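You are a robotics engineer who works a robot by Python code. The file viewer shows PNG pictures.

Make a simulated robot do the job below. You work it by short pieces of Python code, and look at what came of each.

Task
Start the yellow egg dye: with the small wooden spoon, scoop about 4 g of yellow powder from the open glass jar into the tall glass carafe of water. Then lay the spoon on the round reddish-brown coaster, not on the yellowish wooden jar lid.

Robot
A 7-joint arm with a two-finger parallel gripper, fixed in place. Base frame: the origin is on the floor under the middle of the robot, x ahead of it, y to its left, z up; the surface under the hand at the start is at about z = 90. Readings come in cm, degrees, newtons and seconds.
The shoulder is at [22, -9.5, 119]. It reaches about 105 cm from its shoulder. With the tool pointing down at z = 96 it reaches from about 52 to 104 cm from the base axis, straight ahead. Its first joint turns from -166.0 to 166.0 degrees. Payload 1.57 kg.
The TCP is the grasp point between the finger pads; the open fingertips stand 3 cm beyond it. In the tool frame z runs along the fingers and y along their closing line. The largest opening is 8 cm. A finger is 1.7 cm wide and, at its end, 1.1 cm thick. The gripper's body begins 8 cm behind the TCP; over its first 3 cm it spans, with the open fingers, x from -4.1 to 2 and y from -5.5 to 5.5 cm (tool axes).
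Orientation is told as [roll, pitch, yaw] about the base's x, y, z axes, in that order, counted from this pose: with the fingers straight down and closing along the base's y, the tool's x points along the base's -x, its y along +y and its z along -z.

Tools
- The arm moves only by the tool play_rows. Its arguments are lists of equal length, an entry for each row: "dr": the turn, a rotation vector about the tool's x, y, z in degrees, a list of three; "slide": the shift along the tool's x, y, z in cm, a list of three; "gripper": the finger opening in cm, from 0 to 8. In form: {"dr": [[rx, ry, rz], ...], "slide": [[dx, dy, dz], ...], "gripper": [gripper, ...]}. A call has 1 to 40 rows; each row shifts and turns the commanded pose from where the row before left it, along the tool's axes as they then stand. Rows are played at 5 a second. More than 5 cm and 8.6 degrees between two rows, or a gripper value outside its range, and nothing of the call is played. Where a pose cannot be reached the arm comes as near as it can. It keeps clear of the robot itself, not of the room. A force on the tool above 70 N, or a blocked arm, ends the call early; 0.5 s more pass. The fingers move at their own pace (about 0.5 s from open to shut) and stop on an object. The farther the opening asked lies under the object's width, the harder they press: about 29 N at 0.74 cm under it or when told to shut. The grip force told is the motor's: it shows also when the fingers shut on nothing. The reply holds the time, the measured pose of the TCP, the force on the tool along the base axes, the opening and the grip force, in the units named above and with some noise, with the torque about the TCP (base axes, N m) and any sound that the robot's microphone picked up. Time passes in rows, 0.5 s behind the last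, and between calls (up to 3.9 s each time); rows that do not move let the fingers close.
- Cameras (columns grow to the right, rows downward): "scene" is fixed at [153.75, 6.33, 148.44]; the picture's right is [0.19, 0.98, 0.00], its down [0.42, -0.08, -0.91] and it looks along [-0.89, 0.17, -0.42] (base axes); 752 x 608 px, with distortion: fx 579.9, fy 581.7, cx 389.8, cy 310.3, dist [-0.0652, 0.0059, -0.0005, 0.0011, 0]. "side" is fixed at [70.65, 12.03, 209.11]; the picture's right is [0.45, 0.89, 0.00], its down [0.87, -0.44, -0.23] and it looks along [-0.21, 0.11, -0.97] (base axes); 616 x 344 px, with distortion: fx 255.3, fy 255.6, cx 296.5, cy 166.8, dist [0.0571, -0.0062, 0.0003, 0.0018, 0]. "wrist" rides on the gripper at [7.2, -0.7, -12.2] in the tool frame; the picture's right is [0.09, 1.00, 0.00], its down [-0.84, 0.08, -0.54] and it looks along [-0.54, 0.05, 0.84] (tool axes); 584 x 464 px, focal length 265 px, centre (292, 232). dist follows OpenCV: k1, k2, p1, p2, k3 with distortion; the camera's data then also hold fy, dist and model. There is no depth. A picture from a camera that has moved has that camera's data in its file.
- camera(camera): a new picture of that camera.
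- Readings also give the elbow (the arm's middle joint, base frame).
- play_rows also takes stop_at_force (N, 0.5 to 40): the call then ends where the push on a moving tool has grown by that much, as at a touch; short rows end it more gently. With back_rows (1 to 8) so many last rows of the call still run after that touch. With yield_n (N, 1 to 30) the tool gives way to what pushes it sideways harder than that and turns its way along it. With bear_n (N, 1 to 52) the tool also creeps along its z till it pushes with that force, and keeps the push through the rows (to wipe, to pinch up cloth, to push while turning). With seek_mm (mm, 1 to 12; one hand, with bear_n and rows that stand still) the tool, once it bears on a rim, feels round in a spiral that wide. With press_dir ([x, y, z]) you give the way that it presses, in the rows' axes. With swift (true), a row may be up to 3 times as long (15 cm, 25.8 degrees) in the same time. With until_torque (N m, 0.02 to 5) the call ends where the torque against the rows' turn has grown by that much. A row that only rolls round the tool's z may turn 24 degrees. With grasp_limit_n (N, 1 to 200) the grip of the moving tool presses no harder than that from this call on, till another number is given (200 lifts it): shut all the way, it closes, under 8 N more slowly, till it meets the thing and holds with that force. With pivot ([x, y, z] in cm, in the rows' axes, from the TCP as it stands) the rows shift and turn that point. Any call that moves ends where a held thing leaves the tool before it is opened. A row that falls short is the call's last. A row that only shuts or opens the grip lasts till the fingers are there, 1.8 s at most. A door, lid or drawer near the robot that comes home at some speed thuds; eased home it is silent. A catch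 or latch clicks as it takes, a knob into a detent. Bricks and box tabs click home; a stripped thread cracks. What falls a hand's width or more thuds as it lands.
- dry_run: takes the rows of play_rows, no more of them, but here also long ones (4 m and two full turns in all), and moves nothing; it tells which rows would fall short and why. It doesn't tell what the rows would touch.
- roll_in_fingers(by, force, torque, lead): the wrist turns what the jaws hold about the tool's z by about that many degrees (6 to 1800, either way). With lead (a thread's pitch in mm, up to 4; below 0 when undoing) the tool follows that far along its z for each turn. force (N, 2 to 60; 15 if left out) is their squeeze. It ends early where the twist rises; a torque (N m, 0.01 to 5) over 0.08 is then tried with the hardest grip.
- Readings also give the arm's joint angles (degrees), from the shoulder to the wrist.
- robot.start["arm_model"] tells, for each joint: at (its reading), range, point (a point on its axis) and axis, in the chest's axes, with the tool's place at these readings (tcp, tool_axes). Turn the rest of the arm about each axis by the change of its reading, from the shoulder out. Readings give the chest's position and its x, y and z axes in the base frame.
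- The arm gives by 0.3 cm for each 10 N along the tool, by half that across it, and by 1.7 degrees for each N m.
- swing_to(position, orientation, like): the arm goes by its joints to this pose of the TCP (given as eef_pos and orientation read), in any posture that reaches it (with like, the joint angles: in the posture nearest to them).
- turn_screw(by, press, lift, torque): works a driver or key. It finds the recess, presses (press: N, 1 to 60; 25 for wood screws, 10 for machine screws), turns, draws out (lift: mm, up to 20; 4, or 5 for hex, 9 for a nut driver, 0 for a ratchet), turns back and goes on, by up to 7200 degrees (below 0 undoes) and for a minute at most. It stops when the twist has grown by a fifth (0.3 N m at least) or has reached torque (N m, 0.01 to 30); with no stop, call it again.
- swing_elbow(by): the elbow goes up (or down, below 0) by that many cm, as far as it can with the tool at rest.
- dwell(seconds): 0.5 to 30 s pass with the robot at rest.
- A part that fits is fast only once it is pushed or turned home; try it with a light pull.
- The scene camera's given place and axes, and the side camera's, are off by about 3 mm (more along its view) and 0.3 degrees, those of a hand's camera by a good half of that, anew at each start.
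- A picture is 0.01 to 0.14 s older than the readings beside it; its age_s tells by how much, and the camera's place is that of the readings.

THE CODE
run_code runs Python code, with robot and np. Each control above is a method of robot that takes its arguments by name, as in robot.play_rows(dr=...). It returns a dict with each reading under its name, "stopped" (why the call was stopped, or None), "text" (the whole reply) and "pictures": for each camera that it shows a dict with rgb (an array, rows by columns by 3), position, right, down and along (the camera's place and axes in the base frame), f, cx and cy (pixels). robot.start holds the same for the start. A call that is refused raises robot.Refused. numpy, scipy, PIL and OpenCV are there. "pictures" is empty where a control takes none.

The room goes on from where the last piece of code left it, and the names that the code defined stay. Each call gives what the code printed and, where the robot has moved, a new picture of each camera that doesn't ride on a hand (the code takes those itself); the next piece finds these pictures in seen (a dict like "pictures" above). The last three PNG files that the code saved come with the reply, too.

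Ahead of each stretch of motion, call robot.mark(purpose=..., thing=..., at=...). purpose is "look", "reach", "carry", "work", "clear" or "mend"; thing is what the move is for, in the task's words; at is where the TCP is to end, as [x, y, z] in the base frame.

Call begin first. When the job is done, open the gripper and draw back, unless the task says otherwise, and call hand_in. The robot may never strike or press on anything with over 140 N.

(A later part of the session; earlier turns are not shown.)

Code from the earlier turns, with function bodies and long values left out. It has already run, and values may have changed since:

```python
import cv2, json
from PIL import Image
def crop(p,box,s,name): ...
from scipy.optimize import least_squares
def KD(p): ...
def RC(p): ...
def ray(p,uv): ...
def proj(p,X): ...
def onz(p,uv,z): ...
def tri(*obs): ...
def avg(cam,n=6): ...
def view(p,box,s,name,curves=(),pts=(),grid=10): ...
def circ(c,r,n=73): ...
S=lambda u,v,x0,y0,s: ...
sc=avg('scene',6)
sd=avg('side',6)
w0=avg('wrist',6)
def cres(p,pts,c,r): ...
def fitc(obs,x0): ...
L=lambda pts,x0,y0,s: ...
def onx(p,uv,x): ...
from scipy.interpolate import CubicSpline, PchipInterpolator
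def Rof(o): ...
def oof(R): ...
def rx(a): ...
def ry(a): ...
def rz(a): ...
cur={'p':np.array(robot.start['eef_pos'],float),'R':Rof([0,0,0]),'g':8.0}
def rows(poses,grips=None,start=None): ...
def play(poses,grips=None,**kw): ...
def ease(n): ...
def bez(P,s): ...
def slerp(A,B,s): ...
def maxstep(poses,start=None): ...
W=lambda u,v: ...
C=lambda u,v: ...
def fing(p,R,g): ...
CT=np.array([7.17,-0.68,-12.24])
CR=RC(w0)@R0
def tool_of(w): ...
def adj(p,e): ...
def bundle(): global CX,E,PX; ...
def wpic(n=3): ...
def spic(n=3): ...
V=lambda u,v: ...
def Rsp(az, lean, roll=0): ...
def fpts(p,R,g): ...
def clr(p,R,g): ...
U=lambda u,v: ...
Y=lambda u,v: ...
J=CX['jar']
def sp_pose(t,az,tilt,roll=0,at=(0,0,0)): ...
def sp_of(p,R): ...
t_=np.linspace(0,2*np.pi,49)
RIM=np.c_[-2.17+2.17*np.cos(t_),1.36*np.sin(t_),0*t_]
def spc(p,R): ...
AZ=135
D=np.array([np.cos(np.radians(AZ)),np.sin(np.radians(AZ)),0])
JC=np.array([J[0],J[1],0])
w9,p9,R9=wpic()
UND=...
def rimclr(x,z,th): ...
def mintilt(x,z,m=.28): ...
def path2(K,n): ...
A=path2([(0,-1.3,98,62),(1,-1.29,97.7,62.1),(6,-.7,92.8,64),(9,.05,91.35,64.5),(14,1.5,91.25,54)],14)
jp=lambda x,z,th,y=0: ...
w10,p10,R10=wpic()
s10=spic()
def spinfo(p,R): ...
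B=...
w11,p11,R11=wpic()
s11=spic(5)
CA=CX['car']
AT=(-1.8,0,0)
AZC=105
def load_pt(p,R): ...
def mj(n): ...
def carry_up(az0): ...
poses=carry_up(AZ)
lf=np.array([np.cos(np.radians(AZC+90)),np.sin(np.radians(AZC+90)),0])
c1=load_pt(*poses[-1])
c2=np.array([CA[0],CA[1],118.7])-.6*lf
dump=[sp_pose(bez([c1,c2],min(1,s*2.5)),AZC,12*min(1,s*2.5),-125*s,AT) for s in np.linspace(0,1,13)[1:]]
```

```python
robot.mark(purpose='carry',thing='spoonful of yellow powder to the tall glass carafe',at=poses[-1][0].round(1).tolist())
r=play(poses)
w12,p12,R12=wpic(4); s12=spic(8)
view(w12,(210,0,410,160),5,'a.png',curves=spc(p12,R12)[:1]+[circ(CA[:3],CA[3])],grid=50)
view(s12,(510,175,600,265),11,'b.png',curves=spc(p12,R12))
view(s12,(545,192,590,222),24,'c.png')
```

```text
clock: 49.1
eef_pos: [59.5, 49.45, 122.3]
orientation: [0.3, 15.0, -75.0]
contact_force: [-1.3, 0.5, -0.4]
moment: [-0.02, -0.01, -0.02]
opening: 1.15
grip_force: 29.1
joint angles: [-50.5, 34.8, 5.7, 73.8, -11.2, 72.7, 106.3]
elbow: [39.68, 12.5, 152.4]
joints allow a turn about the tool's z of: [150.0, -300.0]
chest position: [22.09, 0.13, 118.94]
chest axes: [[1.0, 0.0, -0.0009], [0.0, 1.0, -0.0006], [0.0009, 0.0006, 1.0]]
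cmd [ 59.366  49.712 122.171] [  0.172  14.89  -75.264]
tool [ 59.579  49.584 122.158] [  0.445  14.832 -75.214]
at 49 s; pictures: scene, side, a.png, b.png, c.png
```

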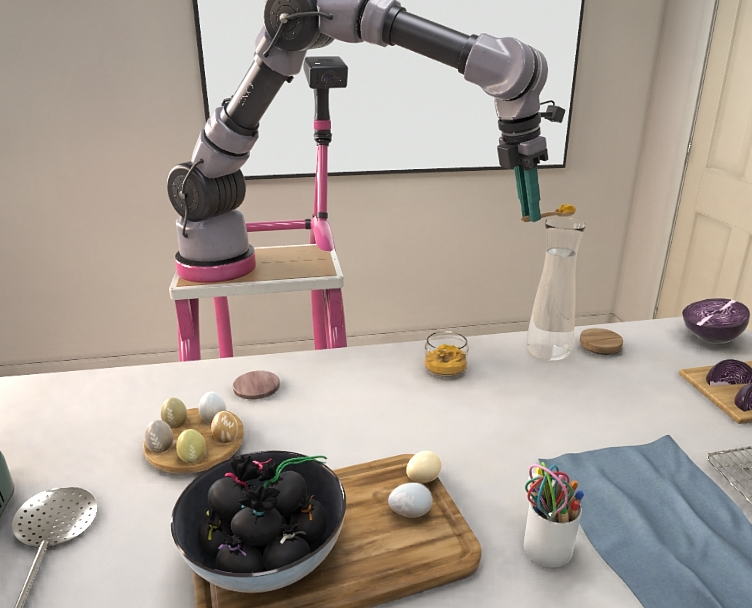

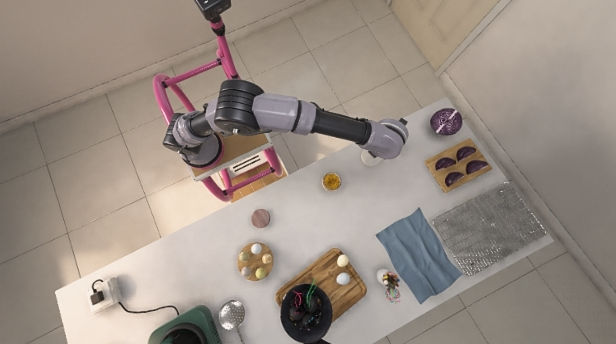

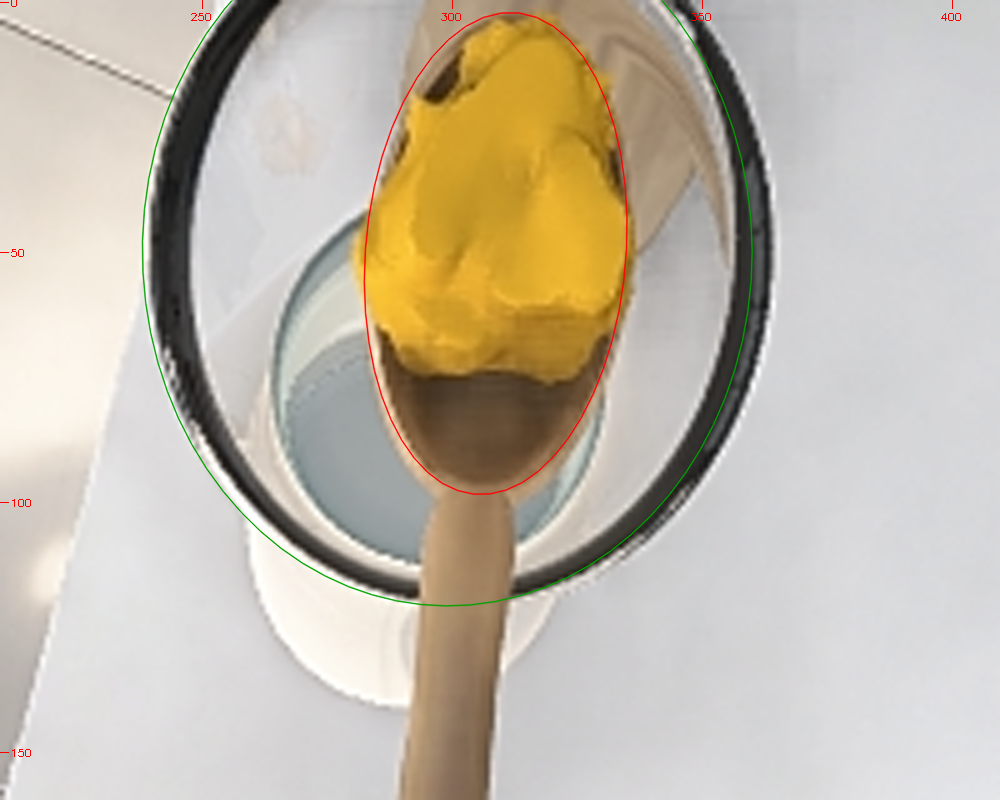

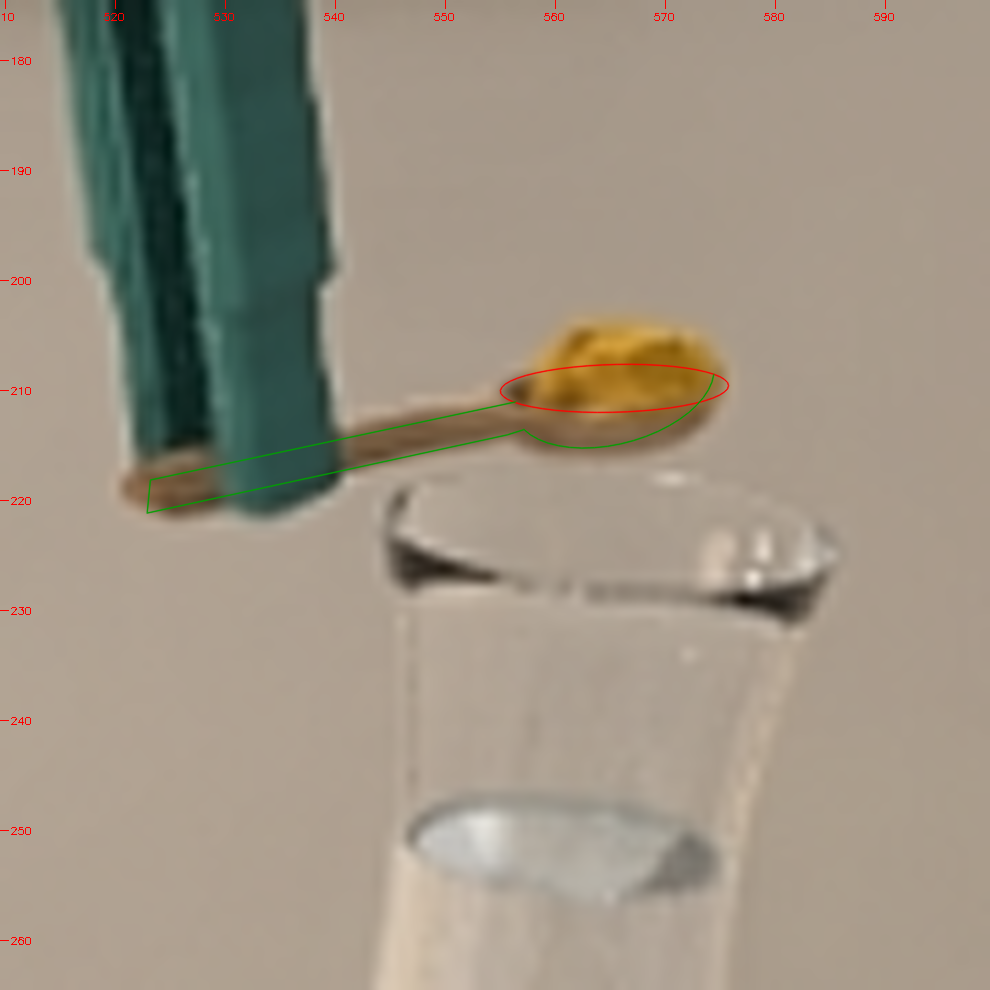

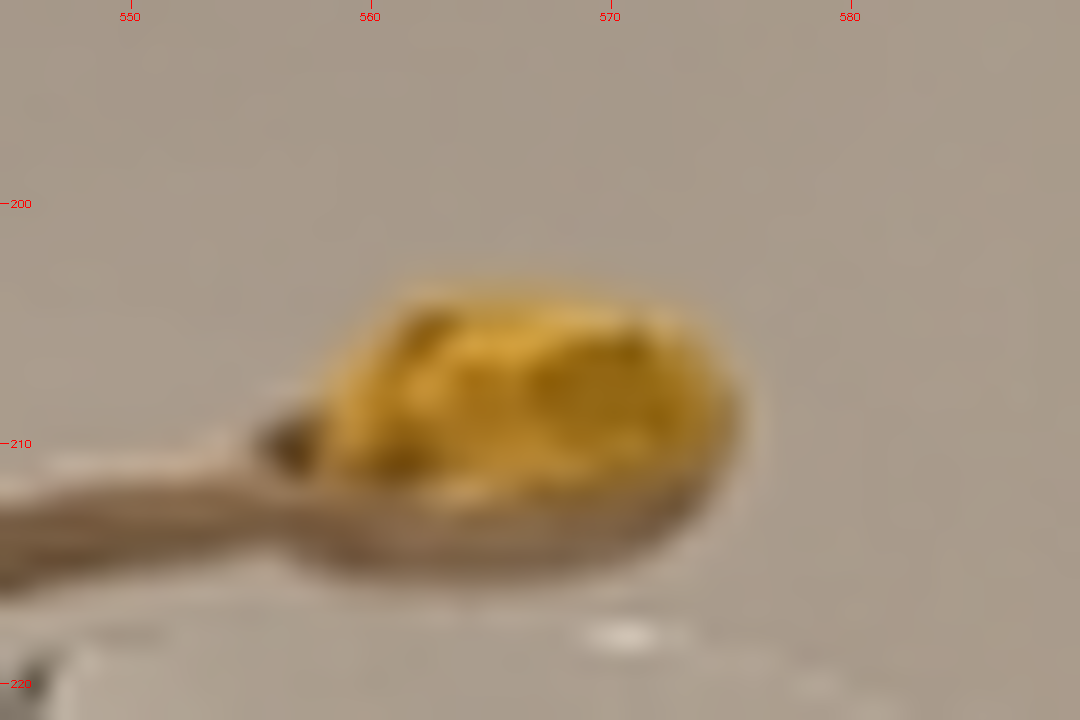

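```python
CC=np.array([56.9,58.45,118.7])
def dump_rows(n=23,ang=115):
    c1=load_pt(cur['p'],cur['R']); c2=CC-.7*lf; out=[]
    for i,s in enumerate(ease(n)):
        u=min(1,(i+1)/8); u=u*u*(3-2*u); v=min(1,s*2.2)
        out.append(sp_pose(bez([c1,c2],u),AZC,10*v,-ang*s,AT))
    return out
poses=dump_rows(); print(maxstep(poses))
rimpts=circ([CC[0],CC[1],117.45],3.6)
HP=np.array([(x,y,z) for x,z0 in UND for y in(-.5,0,.5) for z in(z0,z0+.5)])
print([round(float(np.linalg.norm((sp_of(*q)[0]+np.r_[HP,RIM]@sp_of(*q)[1].T)[:,None]-rimpts,axis=2).min()),2) for q in poses])
robot.mark(purpose='work',thing='tip the yellow powder into the tall glass carafe',at=poses[-1][0].round(1).tolist())
r=play(poses)
w13,p13,R13=wpic(3); s13=spic(5)
view(w13,(130,0,490,260),3,'a.png',grid=50)
view(s13,(490,190,620,380),5,'b.png')
view(s13,(530,200,600,270),14,'c.png')
```

```text
(np.float64(0.3), np.float64(7.87), 23)
[1.8, 1.65, 1.46, 1.23, 1.02, 0.84, 0.75, 0.75, 0.84, 0.93, 1.02, 1.07, 1.11, 1.18, 1.25, 1.31, 1.36, 1.39, 1.41, 1.42, 1.44, 1.45, 1.45]
clock: 54.1
eef_pos: [57.94, 49.37, 119.3]
orientation: [112.5, -15.3, -61.2]
contact_force: [0.0, 0.4, 0.6]
moment: [0.02, -0.01, 0.01]
opening: 1.15
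grip_force: 28.7
joint angles: [-121.7, 108.6, -93.0, 115.0, 51.3, -32.0, 151.8]
elbow: [3.6, 27.83, 105.24]
joints allow a turn about the tool's z of: [50.0, 0.0]
chest position: [22.05, 0.15, 118.95]
chest axes: [[1.0, 0.0, -0.0006], [0.0, 1.0, -0.0008], [0.0006, 0.0008, 1.0]]
cmd [ 57.977  49.566 119.313] [112.047 -15.711 -60.884]
tool [ 58.214  49.487 119.289] [112.356 -15.227 -61.224]
at 55 s; pictures: scene, side, a.png, b.png, c.png
```

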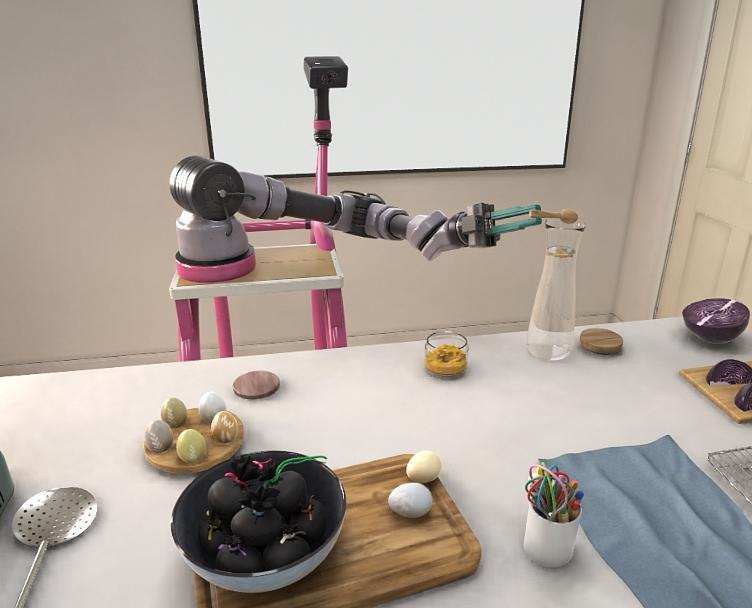

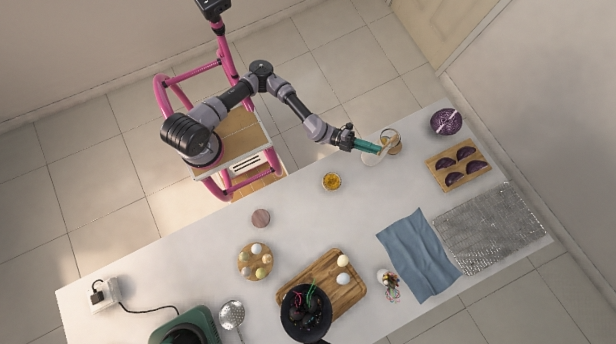

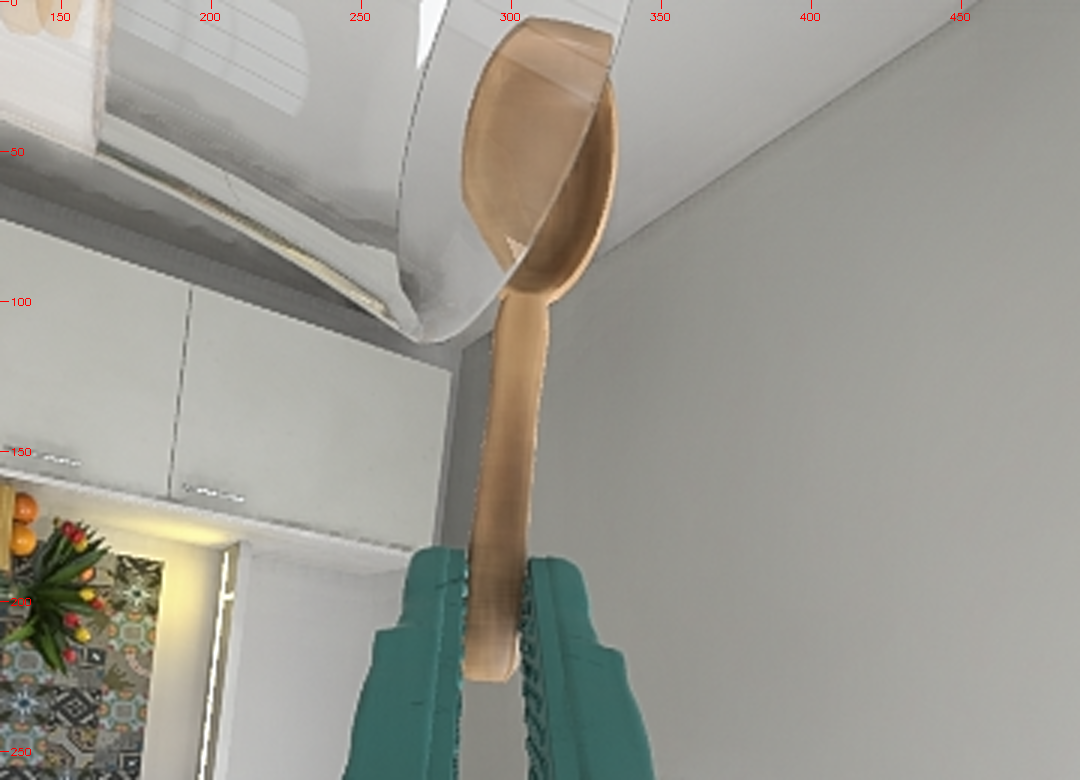

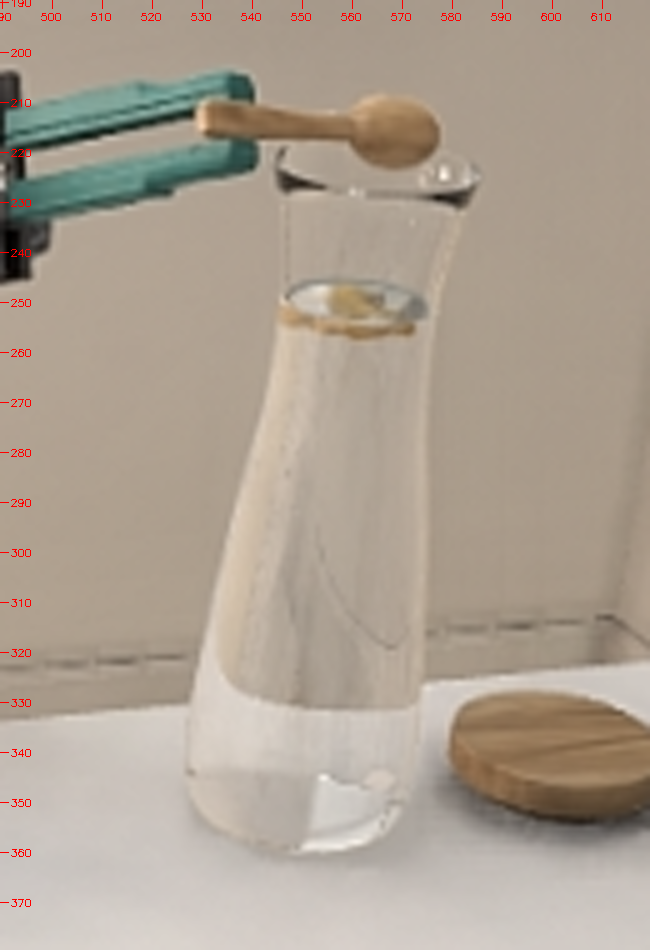

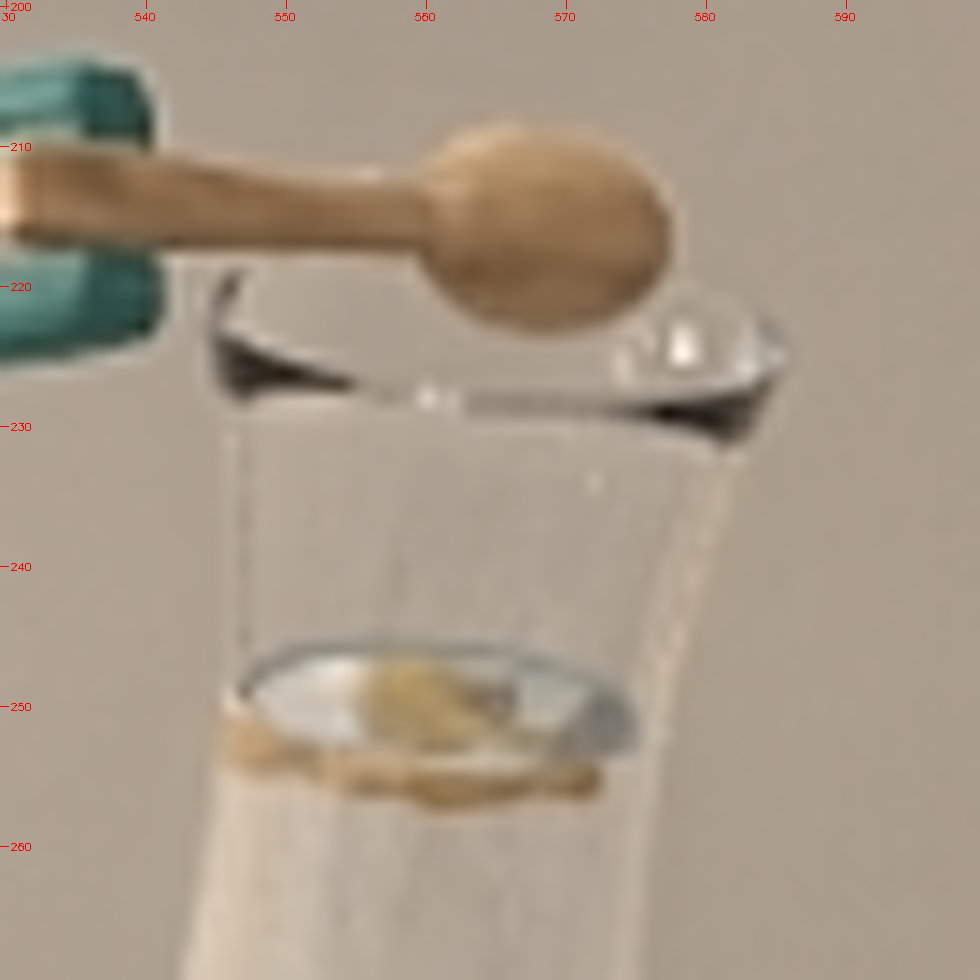

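```python
s13=spic(10); sd13=adj(avg('side',6),E['sd'])
a=view(s12,(540,238,582,264),24,None,grid=5); b=view(s13,(540,238,582,264),24,None,grid=5)
Image.fromarray(np.vstack([a,b])).save('a.png')
view(w13,(0,0,584,464),2,'b.png',grid=50)
a=view(sd,(310,115,415,200),7,None); b=view(sd13,(310,115,415,200),7,None)
Image.fromarray(np.hstack([a,b])).save('c.png')
for name,im in(('sc',sc),('s12',s12),('s13',s13)):
    g=im['rgb'].astype(float)
    for u in(552,554,560,566,569): print(name,u,g[242:260,u].mean(1).round().astype(int),'|',(g[242:260,u,0]-g[242:260,u,2]).astype(int))
```

```text
sc 552 [162 162 162 162 161 149 156 203 200 191 192 191 181 178 183 182 182 187] | [29 29 29 29 26 19 12  7  6  6  6 10 16 24 29 31 30 30]
sc 554 [164 162 163 164 165 153 171 216 218 213 209 197 173 165 175 177 173 171] | [28 29 29 28 24 18 14 11  9  8  7  8 12 19 26 27 28 28]
sc 560 [162 162 161 160 161 151 152 167 169 168 166 169 173 171 160 158 158 158] | [28 28 28 27 25 19 14 14 16 17 18 17 15 16 18 25 27 28]
sc 566 [160 163 161 159 159 155 143 153 165 163 165 170 176 172 159 158 159 159] | [27 27 27 27 24 20 15 11 12 14 15 15 14 13 16 20 23 25]
sc 569 [160 165 165 166 165 165 157 150 161 169 164 160 138 120 148 165 163 167] | [27 27 27 27 26 25 21 15 13 15 16 15 15 14 19 23 25 26]
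s12 552 [162 161 162 162 161 150 156 203 200 192 193 191 181 179 182 182 182 188] | [29 30 29 29 25 20 12  8  7  6  6 10 17 24 29 30 30 30]
s12 554 [164 161 162 164 165 153 171 217 218 211 207 195 173 165 175 176 173 172] | [29 29 28 28 25 18 12 10 10  9  8  8 12 20 26 28 29 28]
s12 560 [161 162 161 160 161 150 151 167 169 168 166 170 171 167 158 157 157 158] | [28 28 29 27 24 19 14 14 16 18 18 16 15 15 19 24 27 28]
s12 566 [159 163 161 159 157 154 143 152 165 162 165 169 175 170 156 158 159 159] | [28 27 27 27 26 21 16 12 12 13 15 15 14 14 16 21 24 25]
s12 569 [160 164 164 166 166 165 157 149 160 169 163 160 138 119 148 164 163 167] | [27 27 28 27 27 25 20 16 14 15 16 16 14 16 20 24 26 26]
s13 552 [163 162 162 162 140 192 204 196 189 195 179 142 139 148 177 184 183 187] | [29 29 28 23 17 15 21 26 23 20 28 47 60 56 45 36 31 30]
s13 554 [164 162 163 159 144 216 210 193 191 205 189 156 155 151 153 170 169 172] | [29 28 26 21 17 21 29 35 30 22 25 43 63 67 54 39 31 28]
s13 560 [163 163 162 156 141 151 139 141 139 133 132 128 164 126 108 123 160 159] | [27 27 26 24 30 49 67 71 69 66 60 52 53 64 68 56 39 30]
s13 566 [160 165 162 161 149 153 144 118 121 135 136 148 173 133 102 141 161 160] | [28 27 26 24 18 16 18 24 30 37 43 38 38 49 54 44 32 27]
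s13 569 [161 165 165 167 164 146 157 166 170 169 137 125 128 126 117 157 165 167] | [27 27 27 26 22 16 13 15 18 26 31 33 38 49 52 41 30 27]
at 55 s; pictures: a.png, b.png, c.png
```

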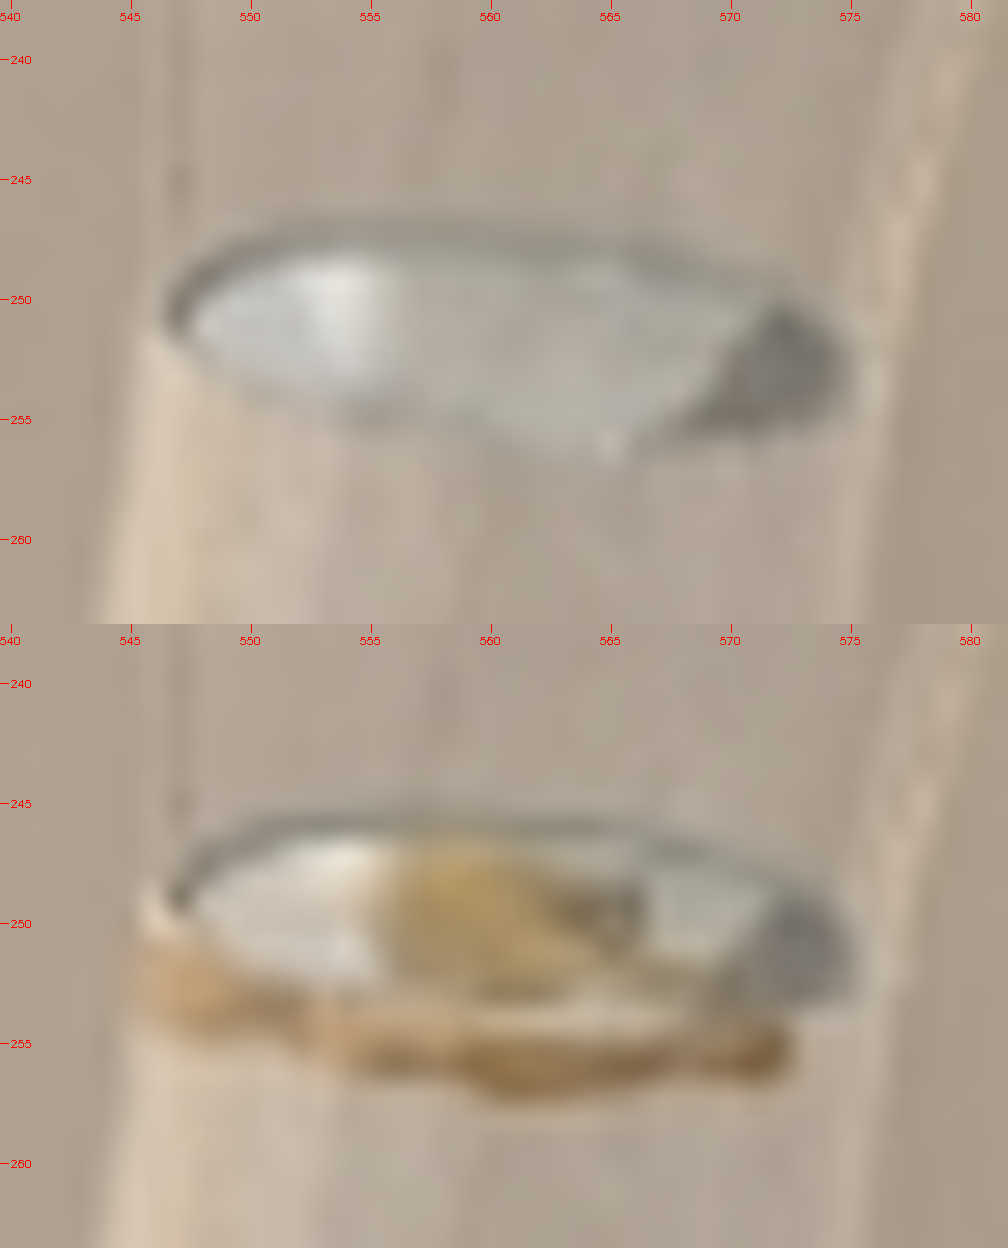

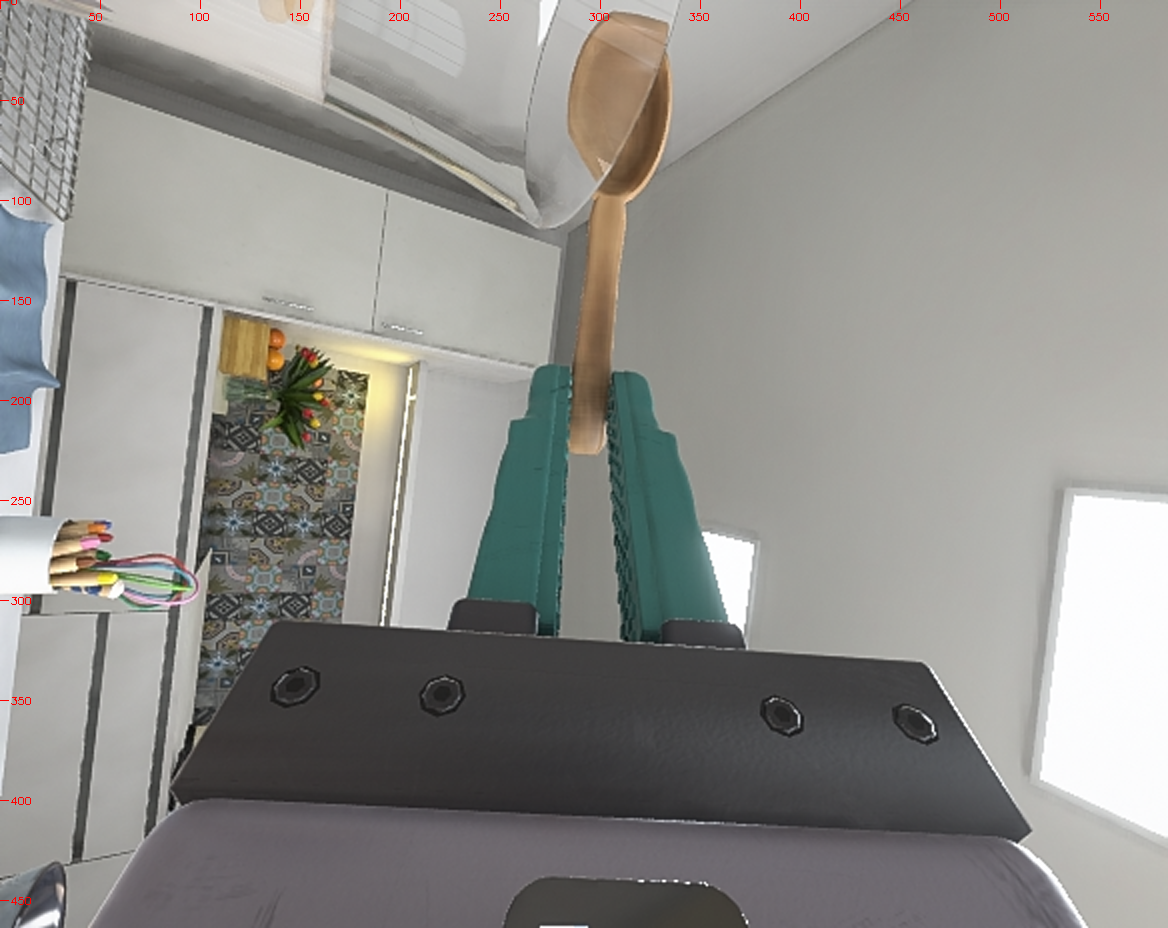

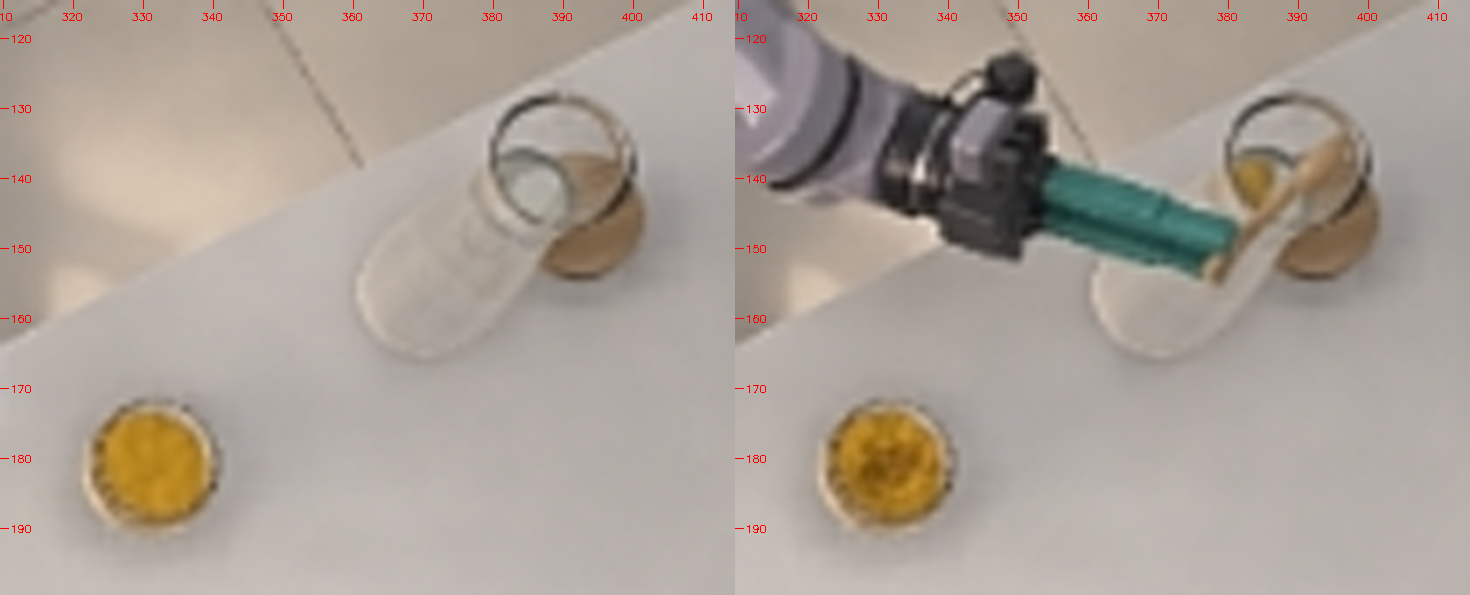

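```python
Z=lambda pts:L(pts,540,238,24)
wb=Z([(170,318),(185,285),(230,247),(300,222),(420,216),(540,222),(660,238),(760,280),(825,315),(851,370),(820,420),(740,442),(380,428),(280,405),(200,362)])
wa_=Z([(u,v-624) for u,v in[(170,897),(190,860),(240,832),(300,815),(420,810),(540,815),(660,826),(760,860),(828,895),(855,955),(825,1002),(760,1018),(350,992),(270,975),(210,942)]])
ww=L([(272,365),(280,310),(305,255),(345,218),(278,430),(305,490),(350,538),(400,562),(540,545),(575,500),(598,440)],210,0,5)
x,e_=fitc([(s12,wb),(w12,ww)],[57,58.4,111.6,2.5]); print(x,e_)
for pts in(wb,wa_):
    s=least_squares(lambda q:cres(s12,pts,[x[0],q[0],q[1]],q[2]),x[1:],diff_step=1e-4); print(s.x)
pp=proj(s12,[x[:3],x[:3]+[0,0,1]]); k=pp[0,1]-pp[1,1]; print('px/cm',k,[np.pi*x[3]**2*d_/k for d_ in(1.4,1.55,1.7,1.85)])
c2=load_pt(cur['p'],cur['R']); c3=CC-4.2*lf+[0,0,2.3]
poses=[sp_pose(bez([c2,c2+[0,0,2],c3],s),AZC,10*(1-s),-115+97*s,AT) for s in ease(19)]
print(maxstep(poses),robot.dry_run(**rows(poses))['text'])
print([round(float(np.linalg.norm((sp_of(*q)[0]+np.r_[HP,RIM]@sp_of(*q)[1].T)[:,None]-rimpts,axis=2).min()),2) for q in poses])
p,R=poses[-1]; wv=dict(w0); wv['position']=p+R@CT; wv['right'],wv['down'],wv['along']=CR@R.T; wv['rgb']=w9['rgb']
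view(wv,(0,0,584,464),1,'a.png',curves=[circ(x[:3],x[3]),circ([x[0],x[1],117.3],3.5)],grid=0)
```

```text
[ 57.089  58.355 111.759   2.752] 0.6617054410544252
[ 58.105 111.768   2.701]
[ 58.1   112.107   2.676]
px/cm 4.997802871818664 [np.float64(6.663394846038084), np.float64(7.377330008113595), np.float64(8.091265170189104), np.float64(8.805200332264613)]
(np.float64(0.6), np.float64(8.05), 19) every row is in reach
[1.47, 1.52, 1.6, 1.7, 1.81, 1.95, 2.09, 2.22, 2.25, 2.23, 2.21, 2.19, 2.19, 2.2, 2.23, 2.27, 2.31, 2.34, 2.35]
at 55 s; pictures: scene, side, a.png
```

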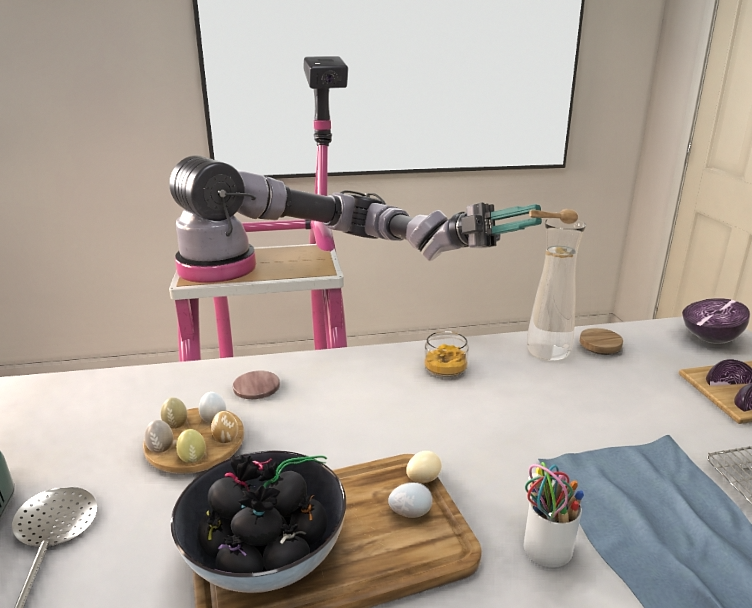

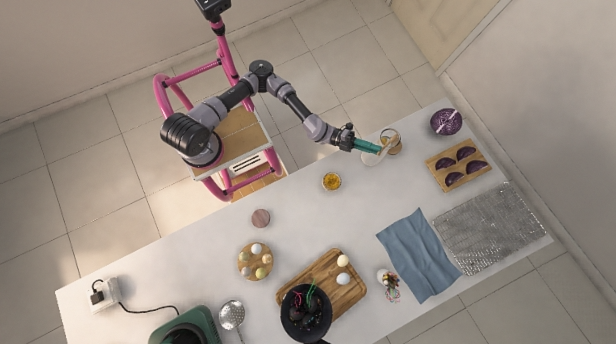

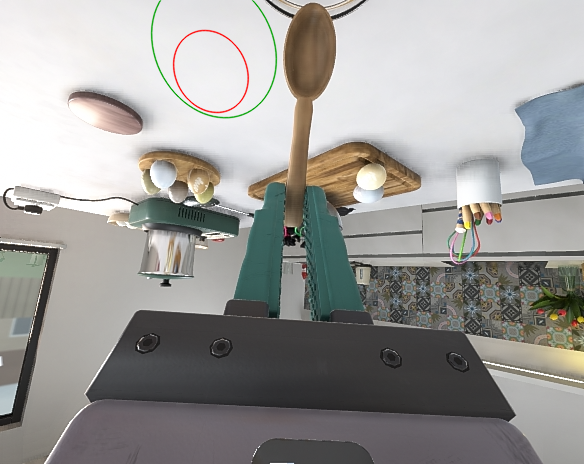

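```python
WL=x.copy()
c3=CC-3.4*lf+[0,0,2.0]
poses=[sp_pose(bez([c2,c2+[0,0,2],c3],s),AZC,10*(1-s),-115+105*s,AT) for s in ease(21)]
print(maxstep(poses))
robot.mark(purpose='carry',thing='emptied wooden spoon up and away from the carafe',at=poses[-1][0].round(1).tolist())
r=play(poses)
w14,p14,R14=wpic(6); s14=spic(10)
view(w14,(160,0,350,140),6,'a.png',grid=20)
a=view(s13,(540,238,582,264),24,None,grid=5); b=view(s14,(540,238,582,264),24,None,grid=5)
Image.fromarray(np.vstack([a,b])).save('b.png')
view(s14,(410,190,630,390),5,'c.png',grid=20)
```

```text
(np.float64(0.49), np.float64(7.88), 21)
clock: 59.8
eef_pos: [62.12, 50.65, 122.78]
orientation: [10.7, 15.0, -72.7]
contact_force: [0.7, -0.1, -0.1]
moment: [-0.01, 0.01, 0.02]
opening: 1.15
grip_force: 28.8
joint angles: [-71.1, 36.0, -27.1, 75.1, 8.0, 66.4, 95.4]
elbow: [32.98, 16.73, 152.07]
joints allow a turn about the tool's z of: [150.0, -300.0]
chest position: [22.09, 0.13, 118.94]
chest axes: [[1.0, 0.0, -0.0009], [0.0, 1.0, -0.0006], [0.0009, 0.0006, 1.0]]
cmd [ 62.088  50.696 122.834] [ 10.515  14.704 -72.616]
tool [ 62.259  50.641 122.774] [ 10.844  14.732 -72.695]
at 60 s; pictures: scene, side, a.png, b.png, c.png
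```

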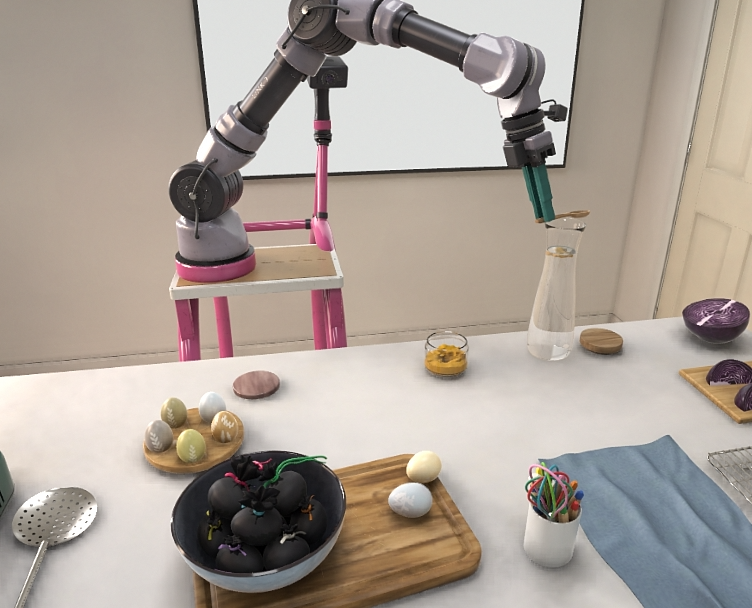

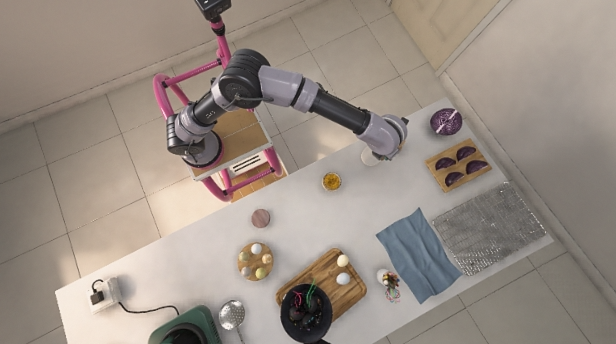

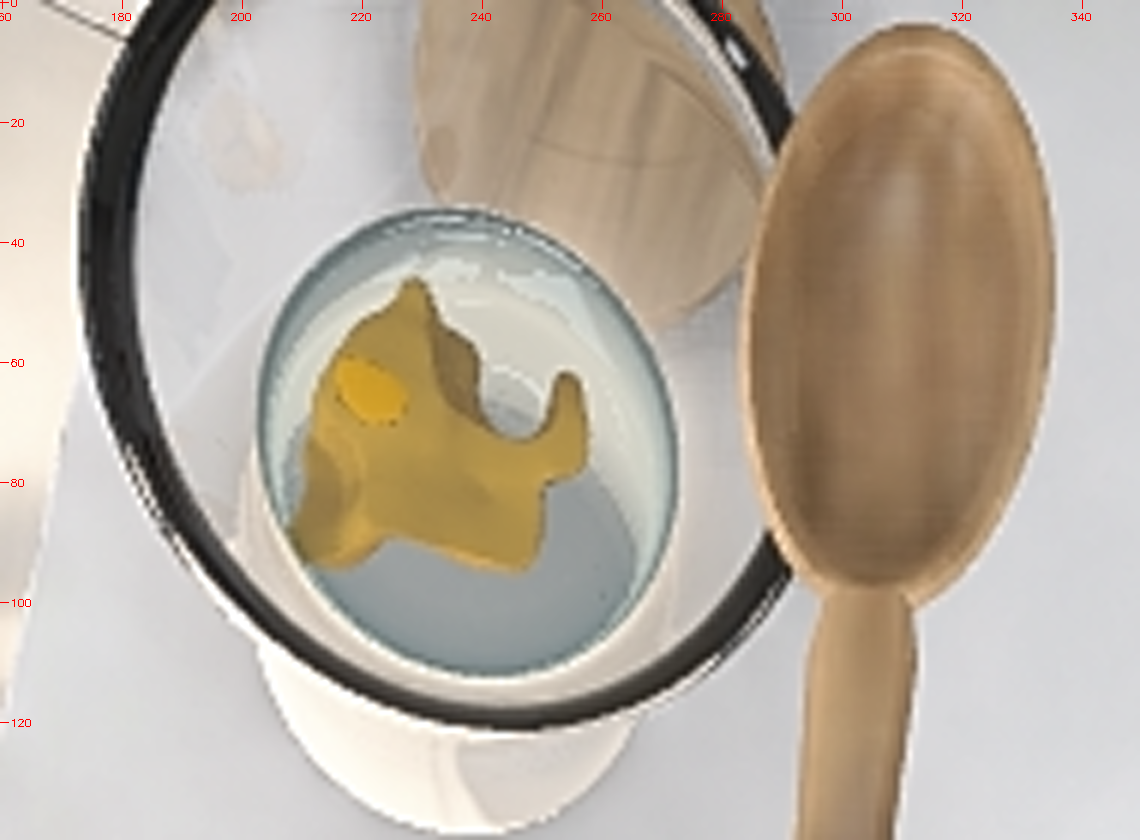

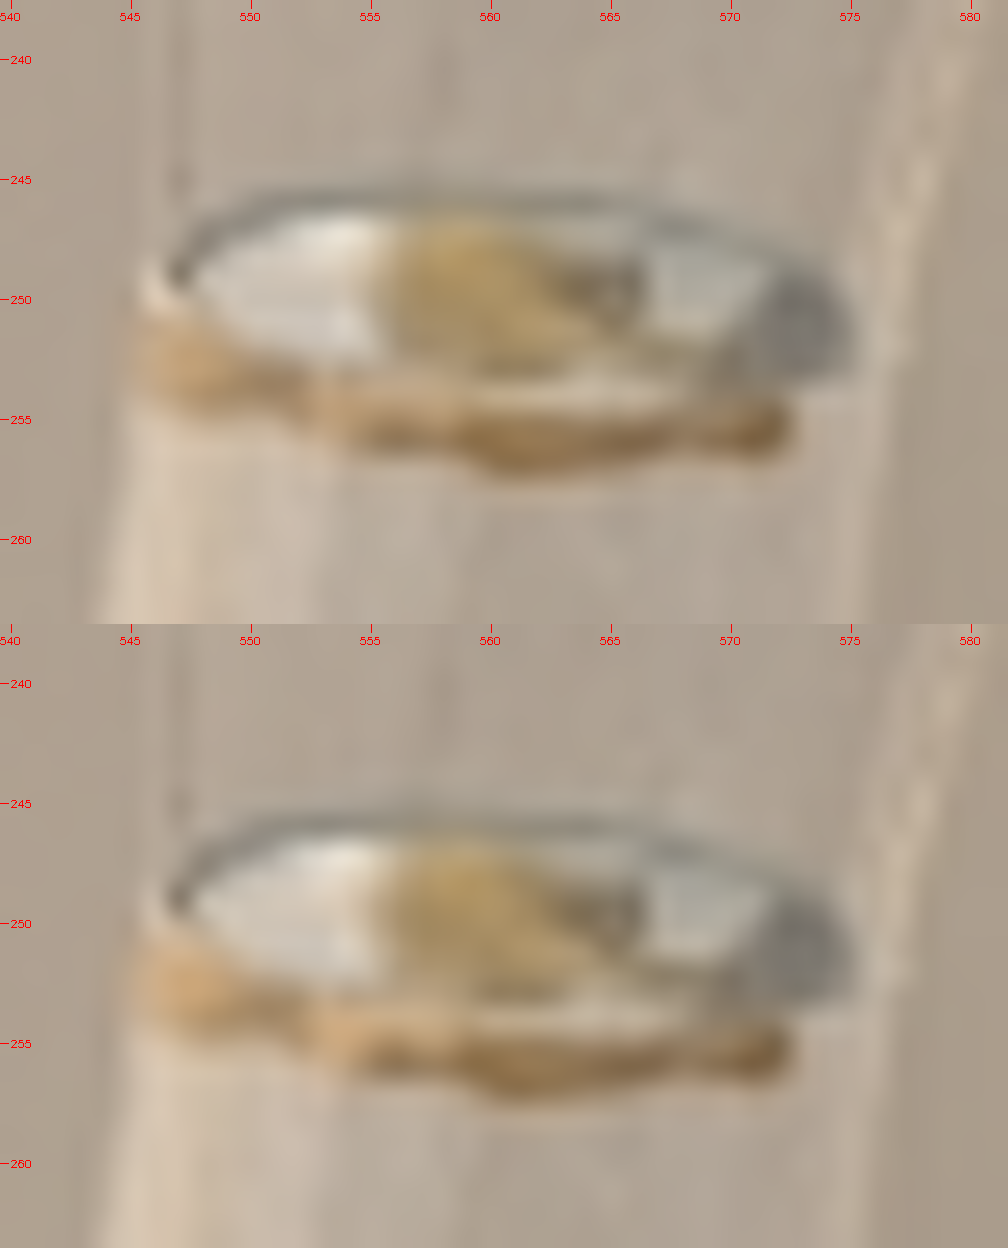

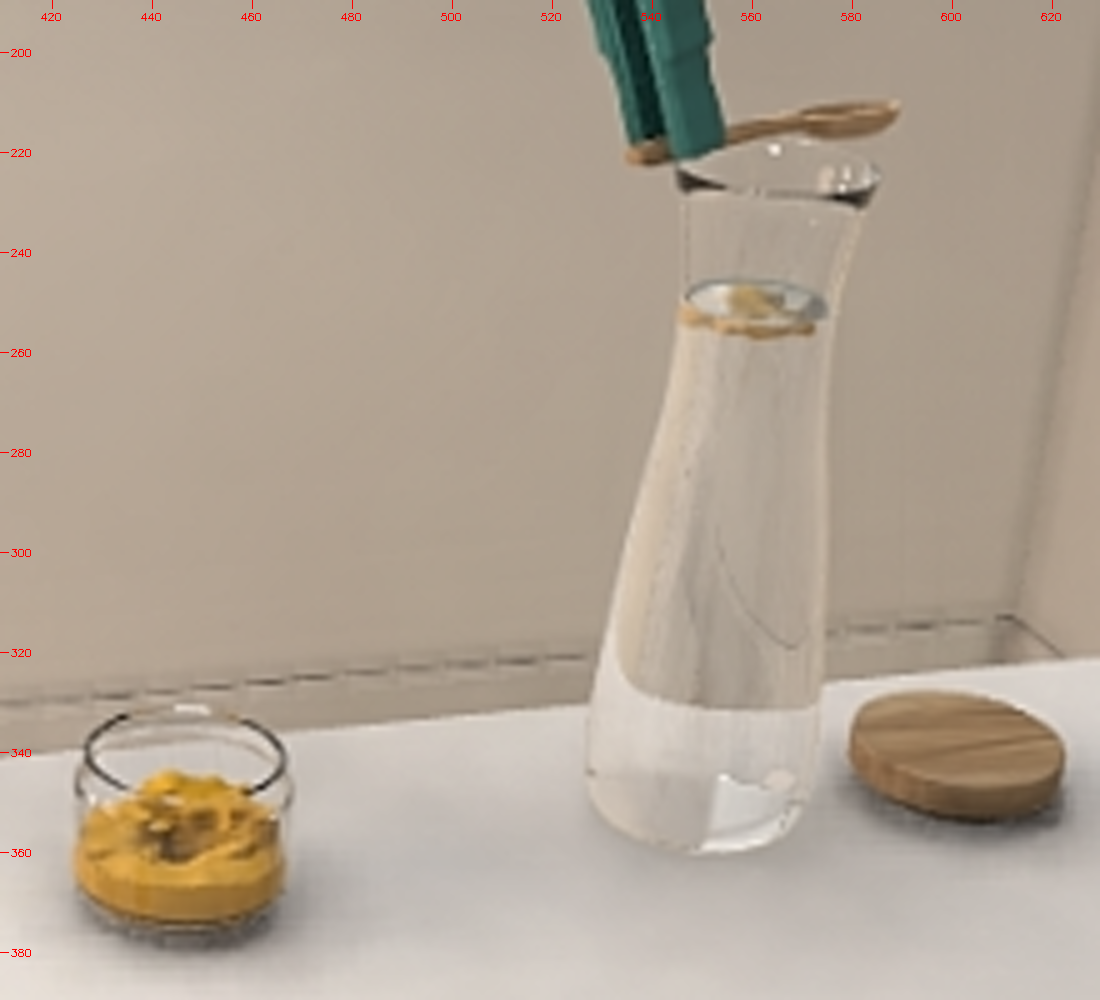

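```python
from scipy.ndimage import map_coordinates
def yel(p):
    g=p['rgb'].astype(float); return (g[...,1]-g[...,2])/(g[...,0]+10)
def samp(p,X,img):
    uv=proj(p,X); return map_coordinates(img,[uv[:,1],uv[:,0]],order=1)
def inpoly(p,X,poly):
    from matplotlib.path import Path
    return Path(poly).contains_points(proj(p,X))
def inpoly(p,X,poly):
    m=np.zeros((p['rgb'].shape[0]*8,p['rgb'].shape[1]*8),np.uint8); cv2.fillPoly(m,[(np.array(poly)*8).round().astype(np.int32)],1)
    uv=(proj(p,X)*8).round().astype(int); return m[uv[:,1].clip(0,m.shape[0]-1),uv[:,0].clip(0,m.shape[1]-1)]>0
h=.04
gx,gy=np.meshgrid(np.arange(-2.8,2.8,h),np.arange(-2.8,2.8,h)); X=np.c_[gx.ravel()+WL[0],gy.ravel()+WL[1],np.full(gx.size,111.85)]
m=(samp(w14,X,yel(w14))>.27)&(np.hypot(gx,gy).ravel()<2.8); print('raft area',m.sum()*h*h)
rr_=L([(258,420),(275,320),(330,245),(420,208),(520,220),(600,280),(660,370),(678,460),(660,560),(600,640),(490,678),(390,655),(310,580),(270,500)],160,0,6)
s=least_squares(lambda q:cres(w14,rr_,[q[0],q[1],112.1],q[2]),[57,58.3,2.7],diff_step=1e-4); print('water',s.x)
h=.06
G3=np.stack(np.meshgrid(np.arange(-4.5,.3,h),np.arange(-1.7,1.7,h),np.arange(-1,1.5,h),indexing='ij'),-1).reshape(-1,3)
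t,Q=sp_of(p12,R12); Xw=t+G3@Q.T
pw=L([(465,40),(500,18),(545,20),(580,45),(608,80),(605,130),(612,180),(633,220),(630,290),(608,330),(583,372),(545,382),(490,370),(435,376),(400,360),(378,320),(356,270),(360,225),(395,175),(412,130),(412,100),(445,102),(462,75)],210,0,5)
ps=L([(322,400),(350,355),(410,298),(500,288),(600,298),(680,315),(725,365),(740,420),(700,520),(600,580),(400,590),(330,540),(320,470)],545,192,24)
inb=(G3[:,2]>=0)|(np.linalg.norm((G3-[-2.17,0,0])/[2.03,1.22,.85],axis=1)<1)
m=inb&inpoly(w12,Xw,pw)&inpoly(s12,Xw,ps)
t,Q=sp_of(p11,R11)
ps2=L([(462,560),(490,505),(545,462),(600,447),(680,440),(725,475),(755,540),(740,600),(660,680),(560,700),(470,650)],415,300,18)
m2=m&inpoly(s11,t+G3@Q.T,ps2)
for mm in(m,m2): print('hull',mm.sum()*h**3,'in bowl',(mm&(G3[:,2]<0)).sum()*h**3,'top',G3[mm,2].max(), 'capped at 1.0',(mm&(G3[:,2]<1)).sum()*h**3)
```

```text
raft area 7.2208000000000006
water [57.112 58.291  2.716]
hull 10.148759999999998 in bowl 3.5281439999999993 top 1.4600000000000022 capped at 1.0 9.453456
hull 9.997559999999998 in bowl 3.5281439999999993 top 1.4600000000000022 capped at 1.0 9.304631999999998
at 60 s; pictures: none, as the robot has not moved
```

```python
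co_w9=L([(137,206),(150,193),(180,191),(220,203),(255,223),(280,247),(284,260),(265,268),(230,266),(185,252),(150,228)],0,0,2)
co_w0=L([(357,205),(368,175),(400,160),(435,175),(452,215),(443,248),(412,264),(375,248)],0,0,2)
CO,e_=fitc([(w9,co_w9),(adj(w0,E['w']),co_w0)],[59.2,-.7,90.8,4.4]); print(CO,e_)
a=view(s14,(226,362,288,406),10,None,curves=[circ(CO[:3],CO[3]),circ([CO[0],CO[1],90.05],CO[3])])
Image.fromarray(a).save('a.png')
view(w9,(60,80,152,144),9,'b.png',curves=[circ(CO[:3],CO[3]),circ([CO[0],CO[1],90.05],CO[3])])
AZP=115; DP=np.array([np.cos(np.radians(AZP)),np.sin(np.radians(AZP)),0])
tp=np.array([CO[0],CO[1],90.8+1.0])+5.1*DP
t0,_=sp_of(cur['p'],cur['R']); t1=tp+[0,0,1.5]
poses=[sp_pose(bez([t0,[61,38,121],t1+[0,1,13],t1],s),AZC+(AZP-AZC)*s,0,-10*max(0,1-2*s)) for s in ease(26)]
print(maxstep(poses),robot.dry_run(**rows(poses))['text']); print(np.array([p+3*R[:,2] for p,R in poses]))
```

```text
[59.549 -0.533 90.832  4.255] 0.9489607267161528
(np.float64(4.55), np.float64(1.35), 26) every row is in reach
[[ 62.406  51.323 119.984]
 [ 62.46   50.569 119.984]
 [ 62.542  49.309 119.962]
 [ 62.641  47.545 119.886]
 [ 62.743  45.283 119.717]
 [ 62.833  42.54  119.412]
 [ 62.896  39.35  118.93 ]
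 [ 62.923  35.763 118.238]
 [ 62.904  31.852 117.311]
 [ 62.839  27.71  116.138]
 [ 62.728  23.445 114.723]
 [ 62.579  19.179 113.086]
 [ 62.403  15.034 111.259]
 [ 62.227  11.136 109.287]
 [ 62.051   7.585 107.224]
 [ 61.887   4.463 105.126]
 [ 61.746   1.824 103.054]
 [ 61.635  -0.309 101.064]
 [ 61.557  -1.948  99.205]
 [ 61.512  -3.132  97.523]
 [ 61.496  -3.928  96.052]
 [ 61.5    -4.414  94.819]
 [ 61.516  -4.678  93.843]
 [ 61.535  -4.798  93.139]
 [ 61.55   -4.842  92.714]
 [ 61.555  -4.851  92.571]]
at 60 s; pictures: scene, side, a.png, b.png
```

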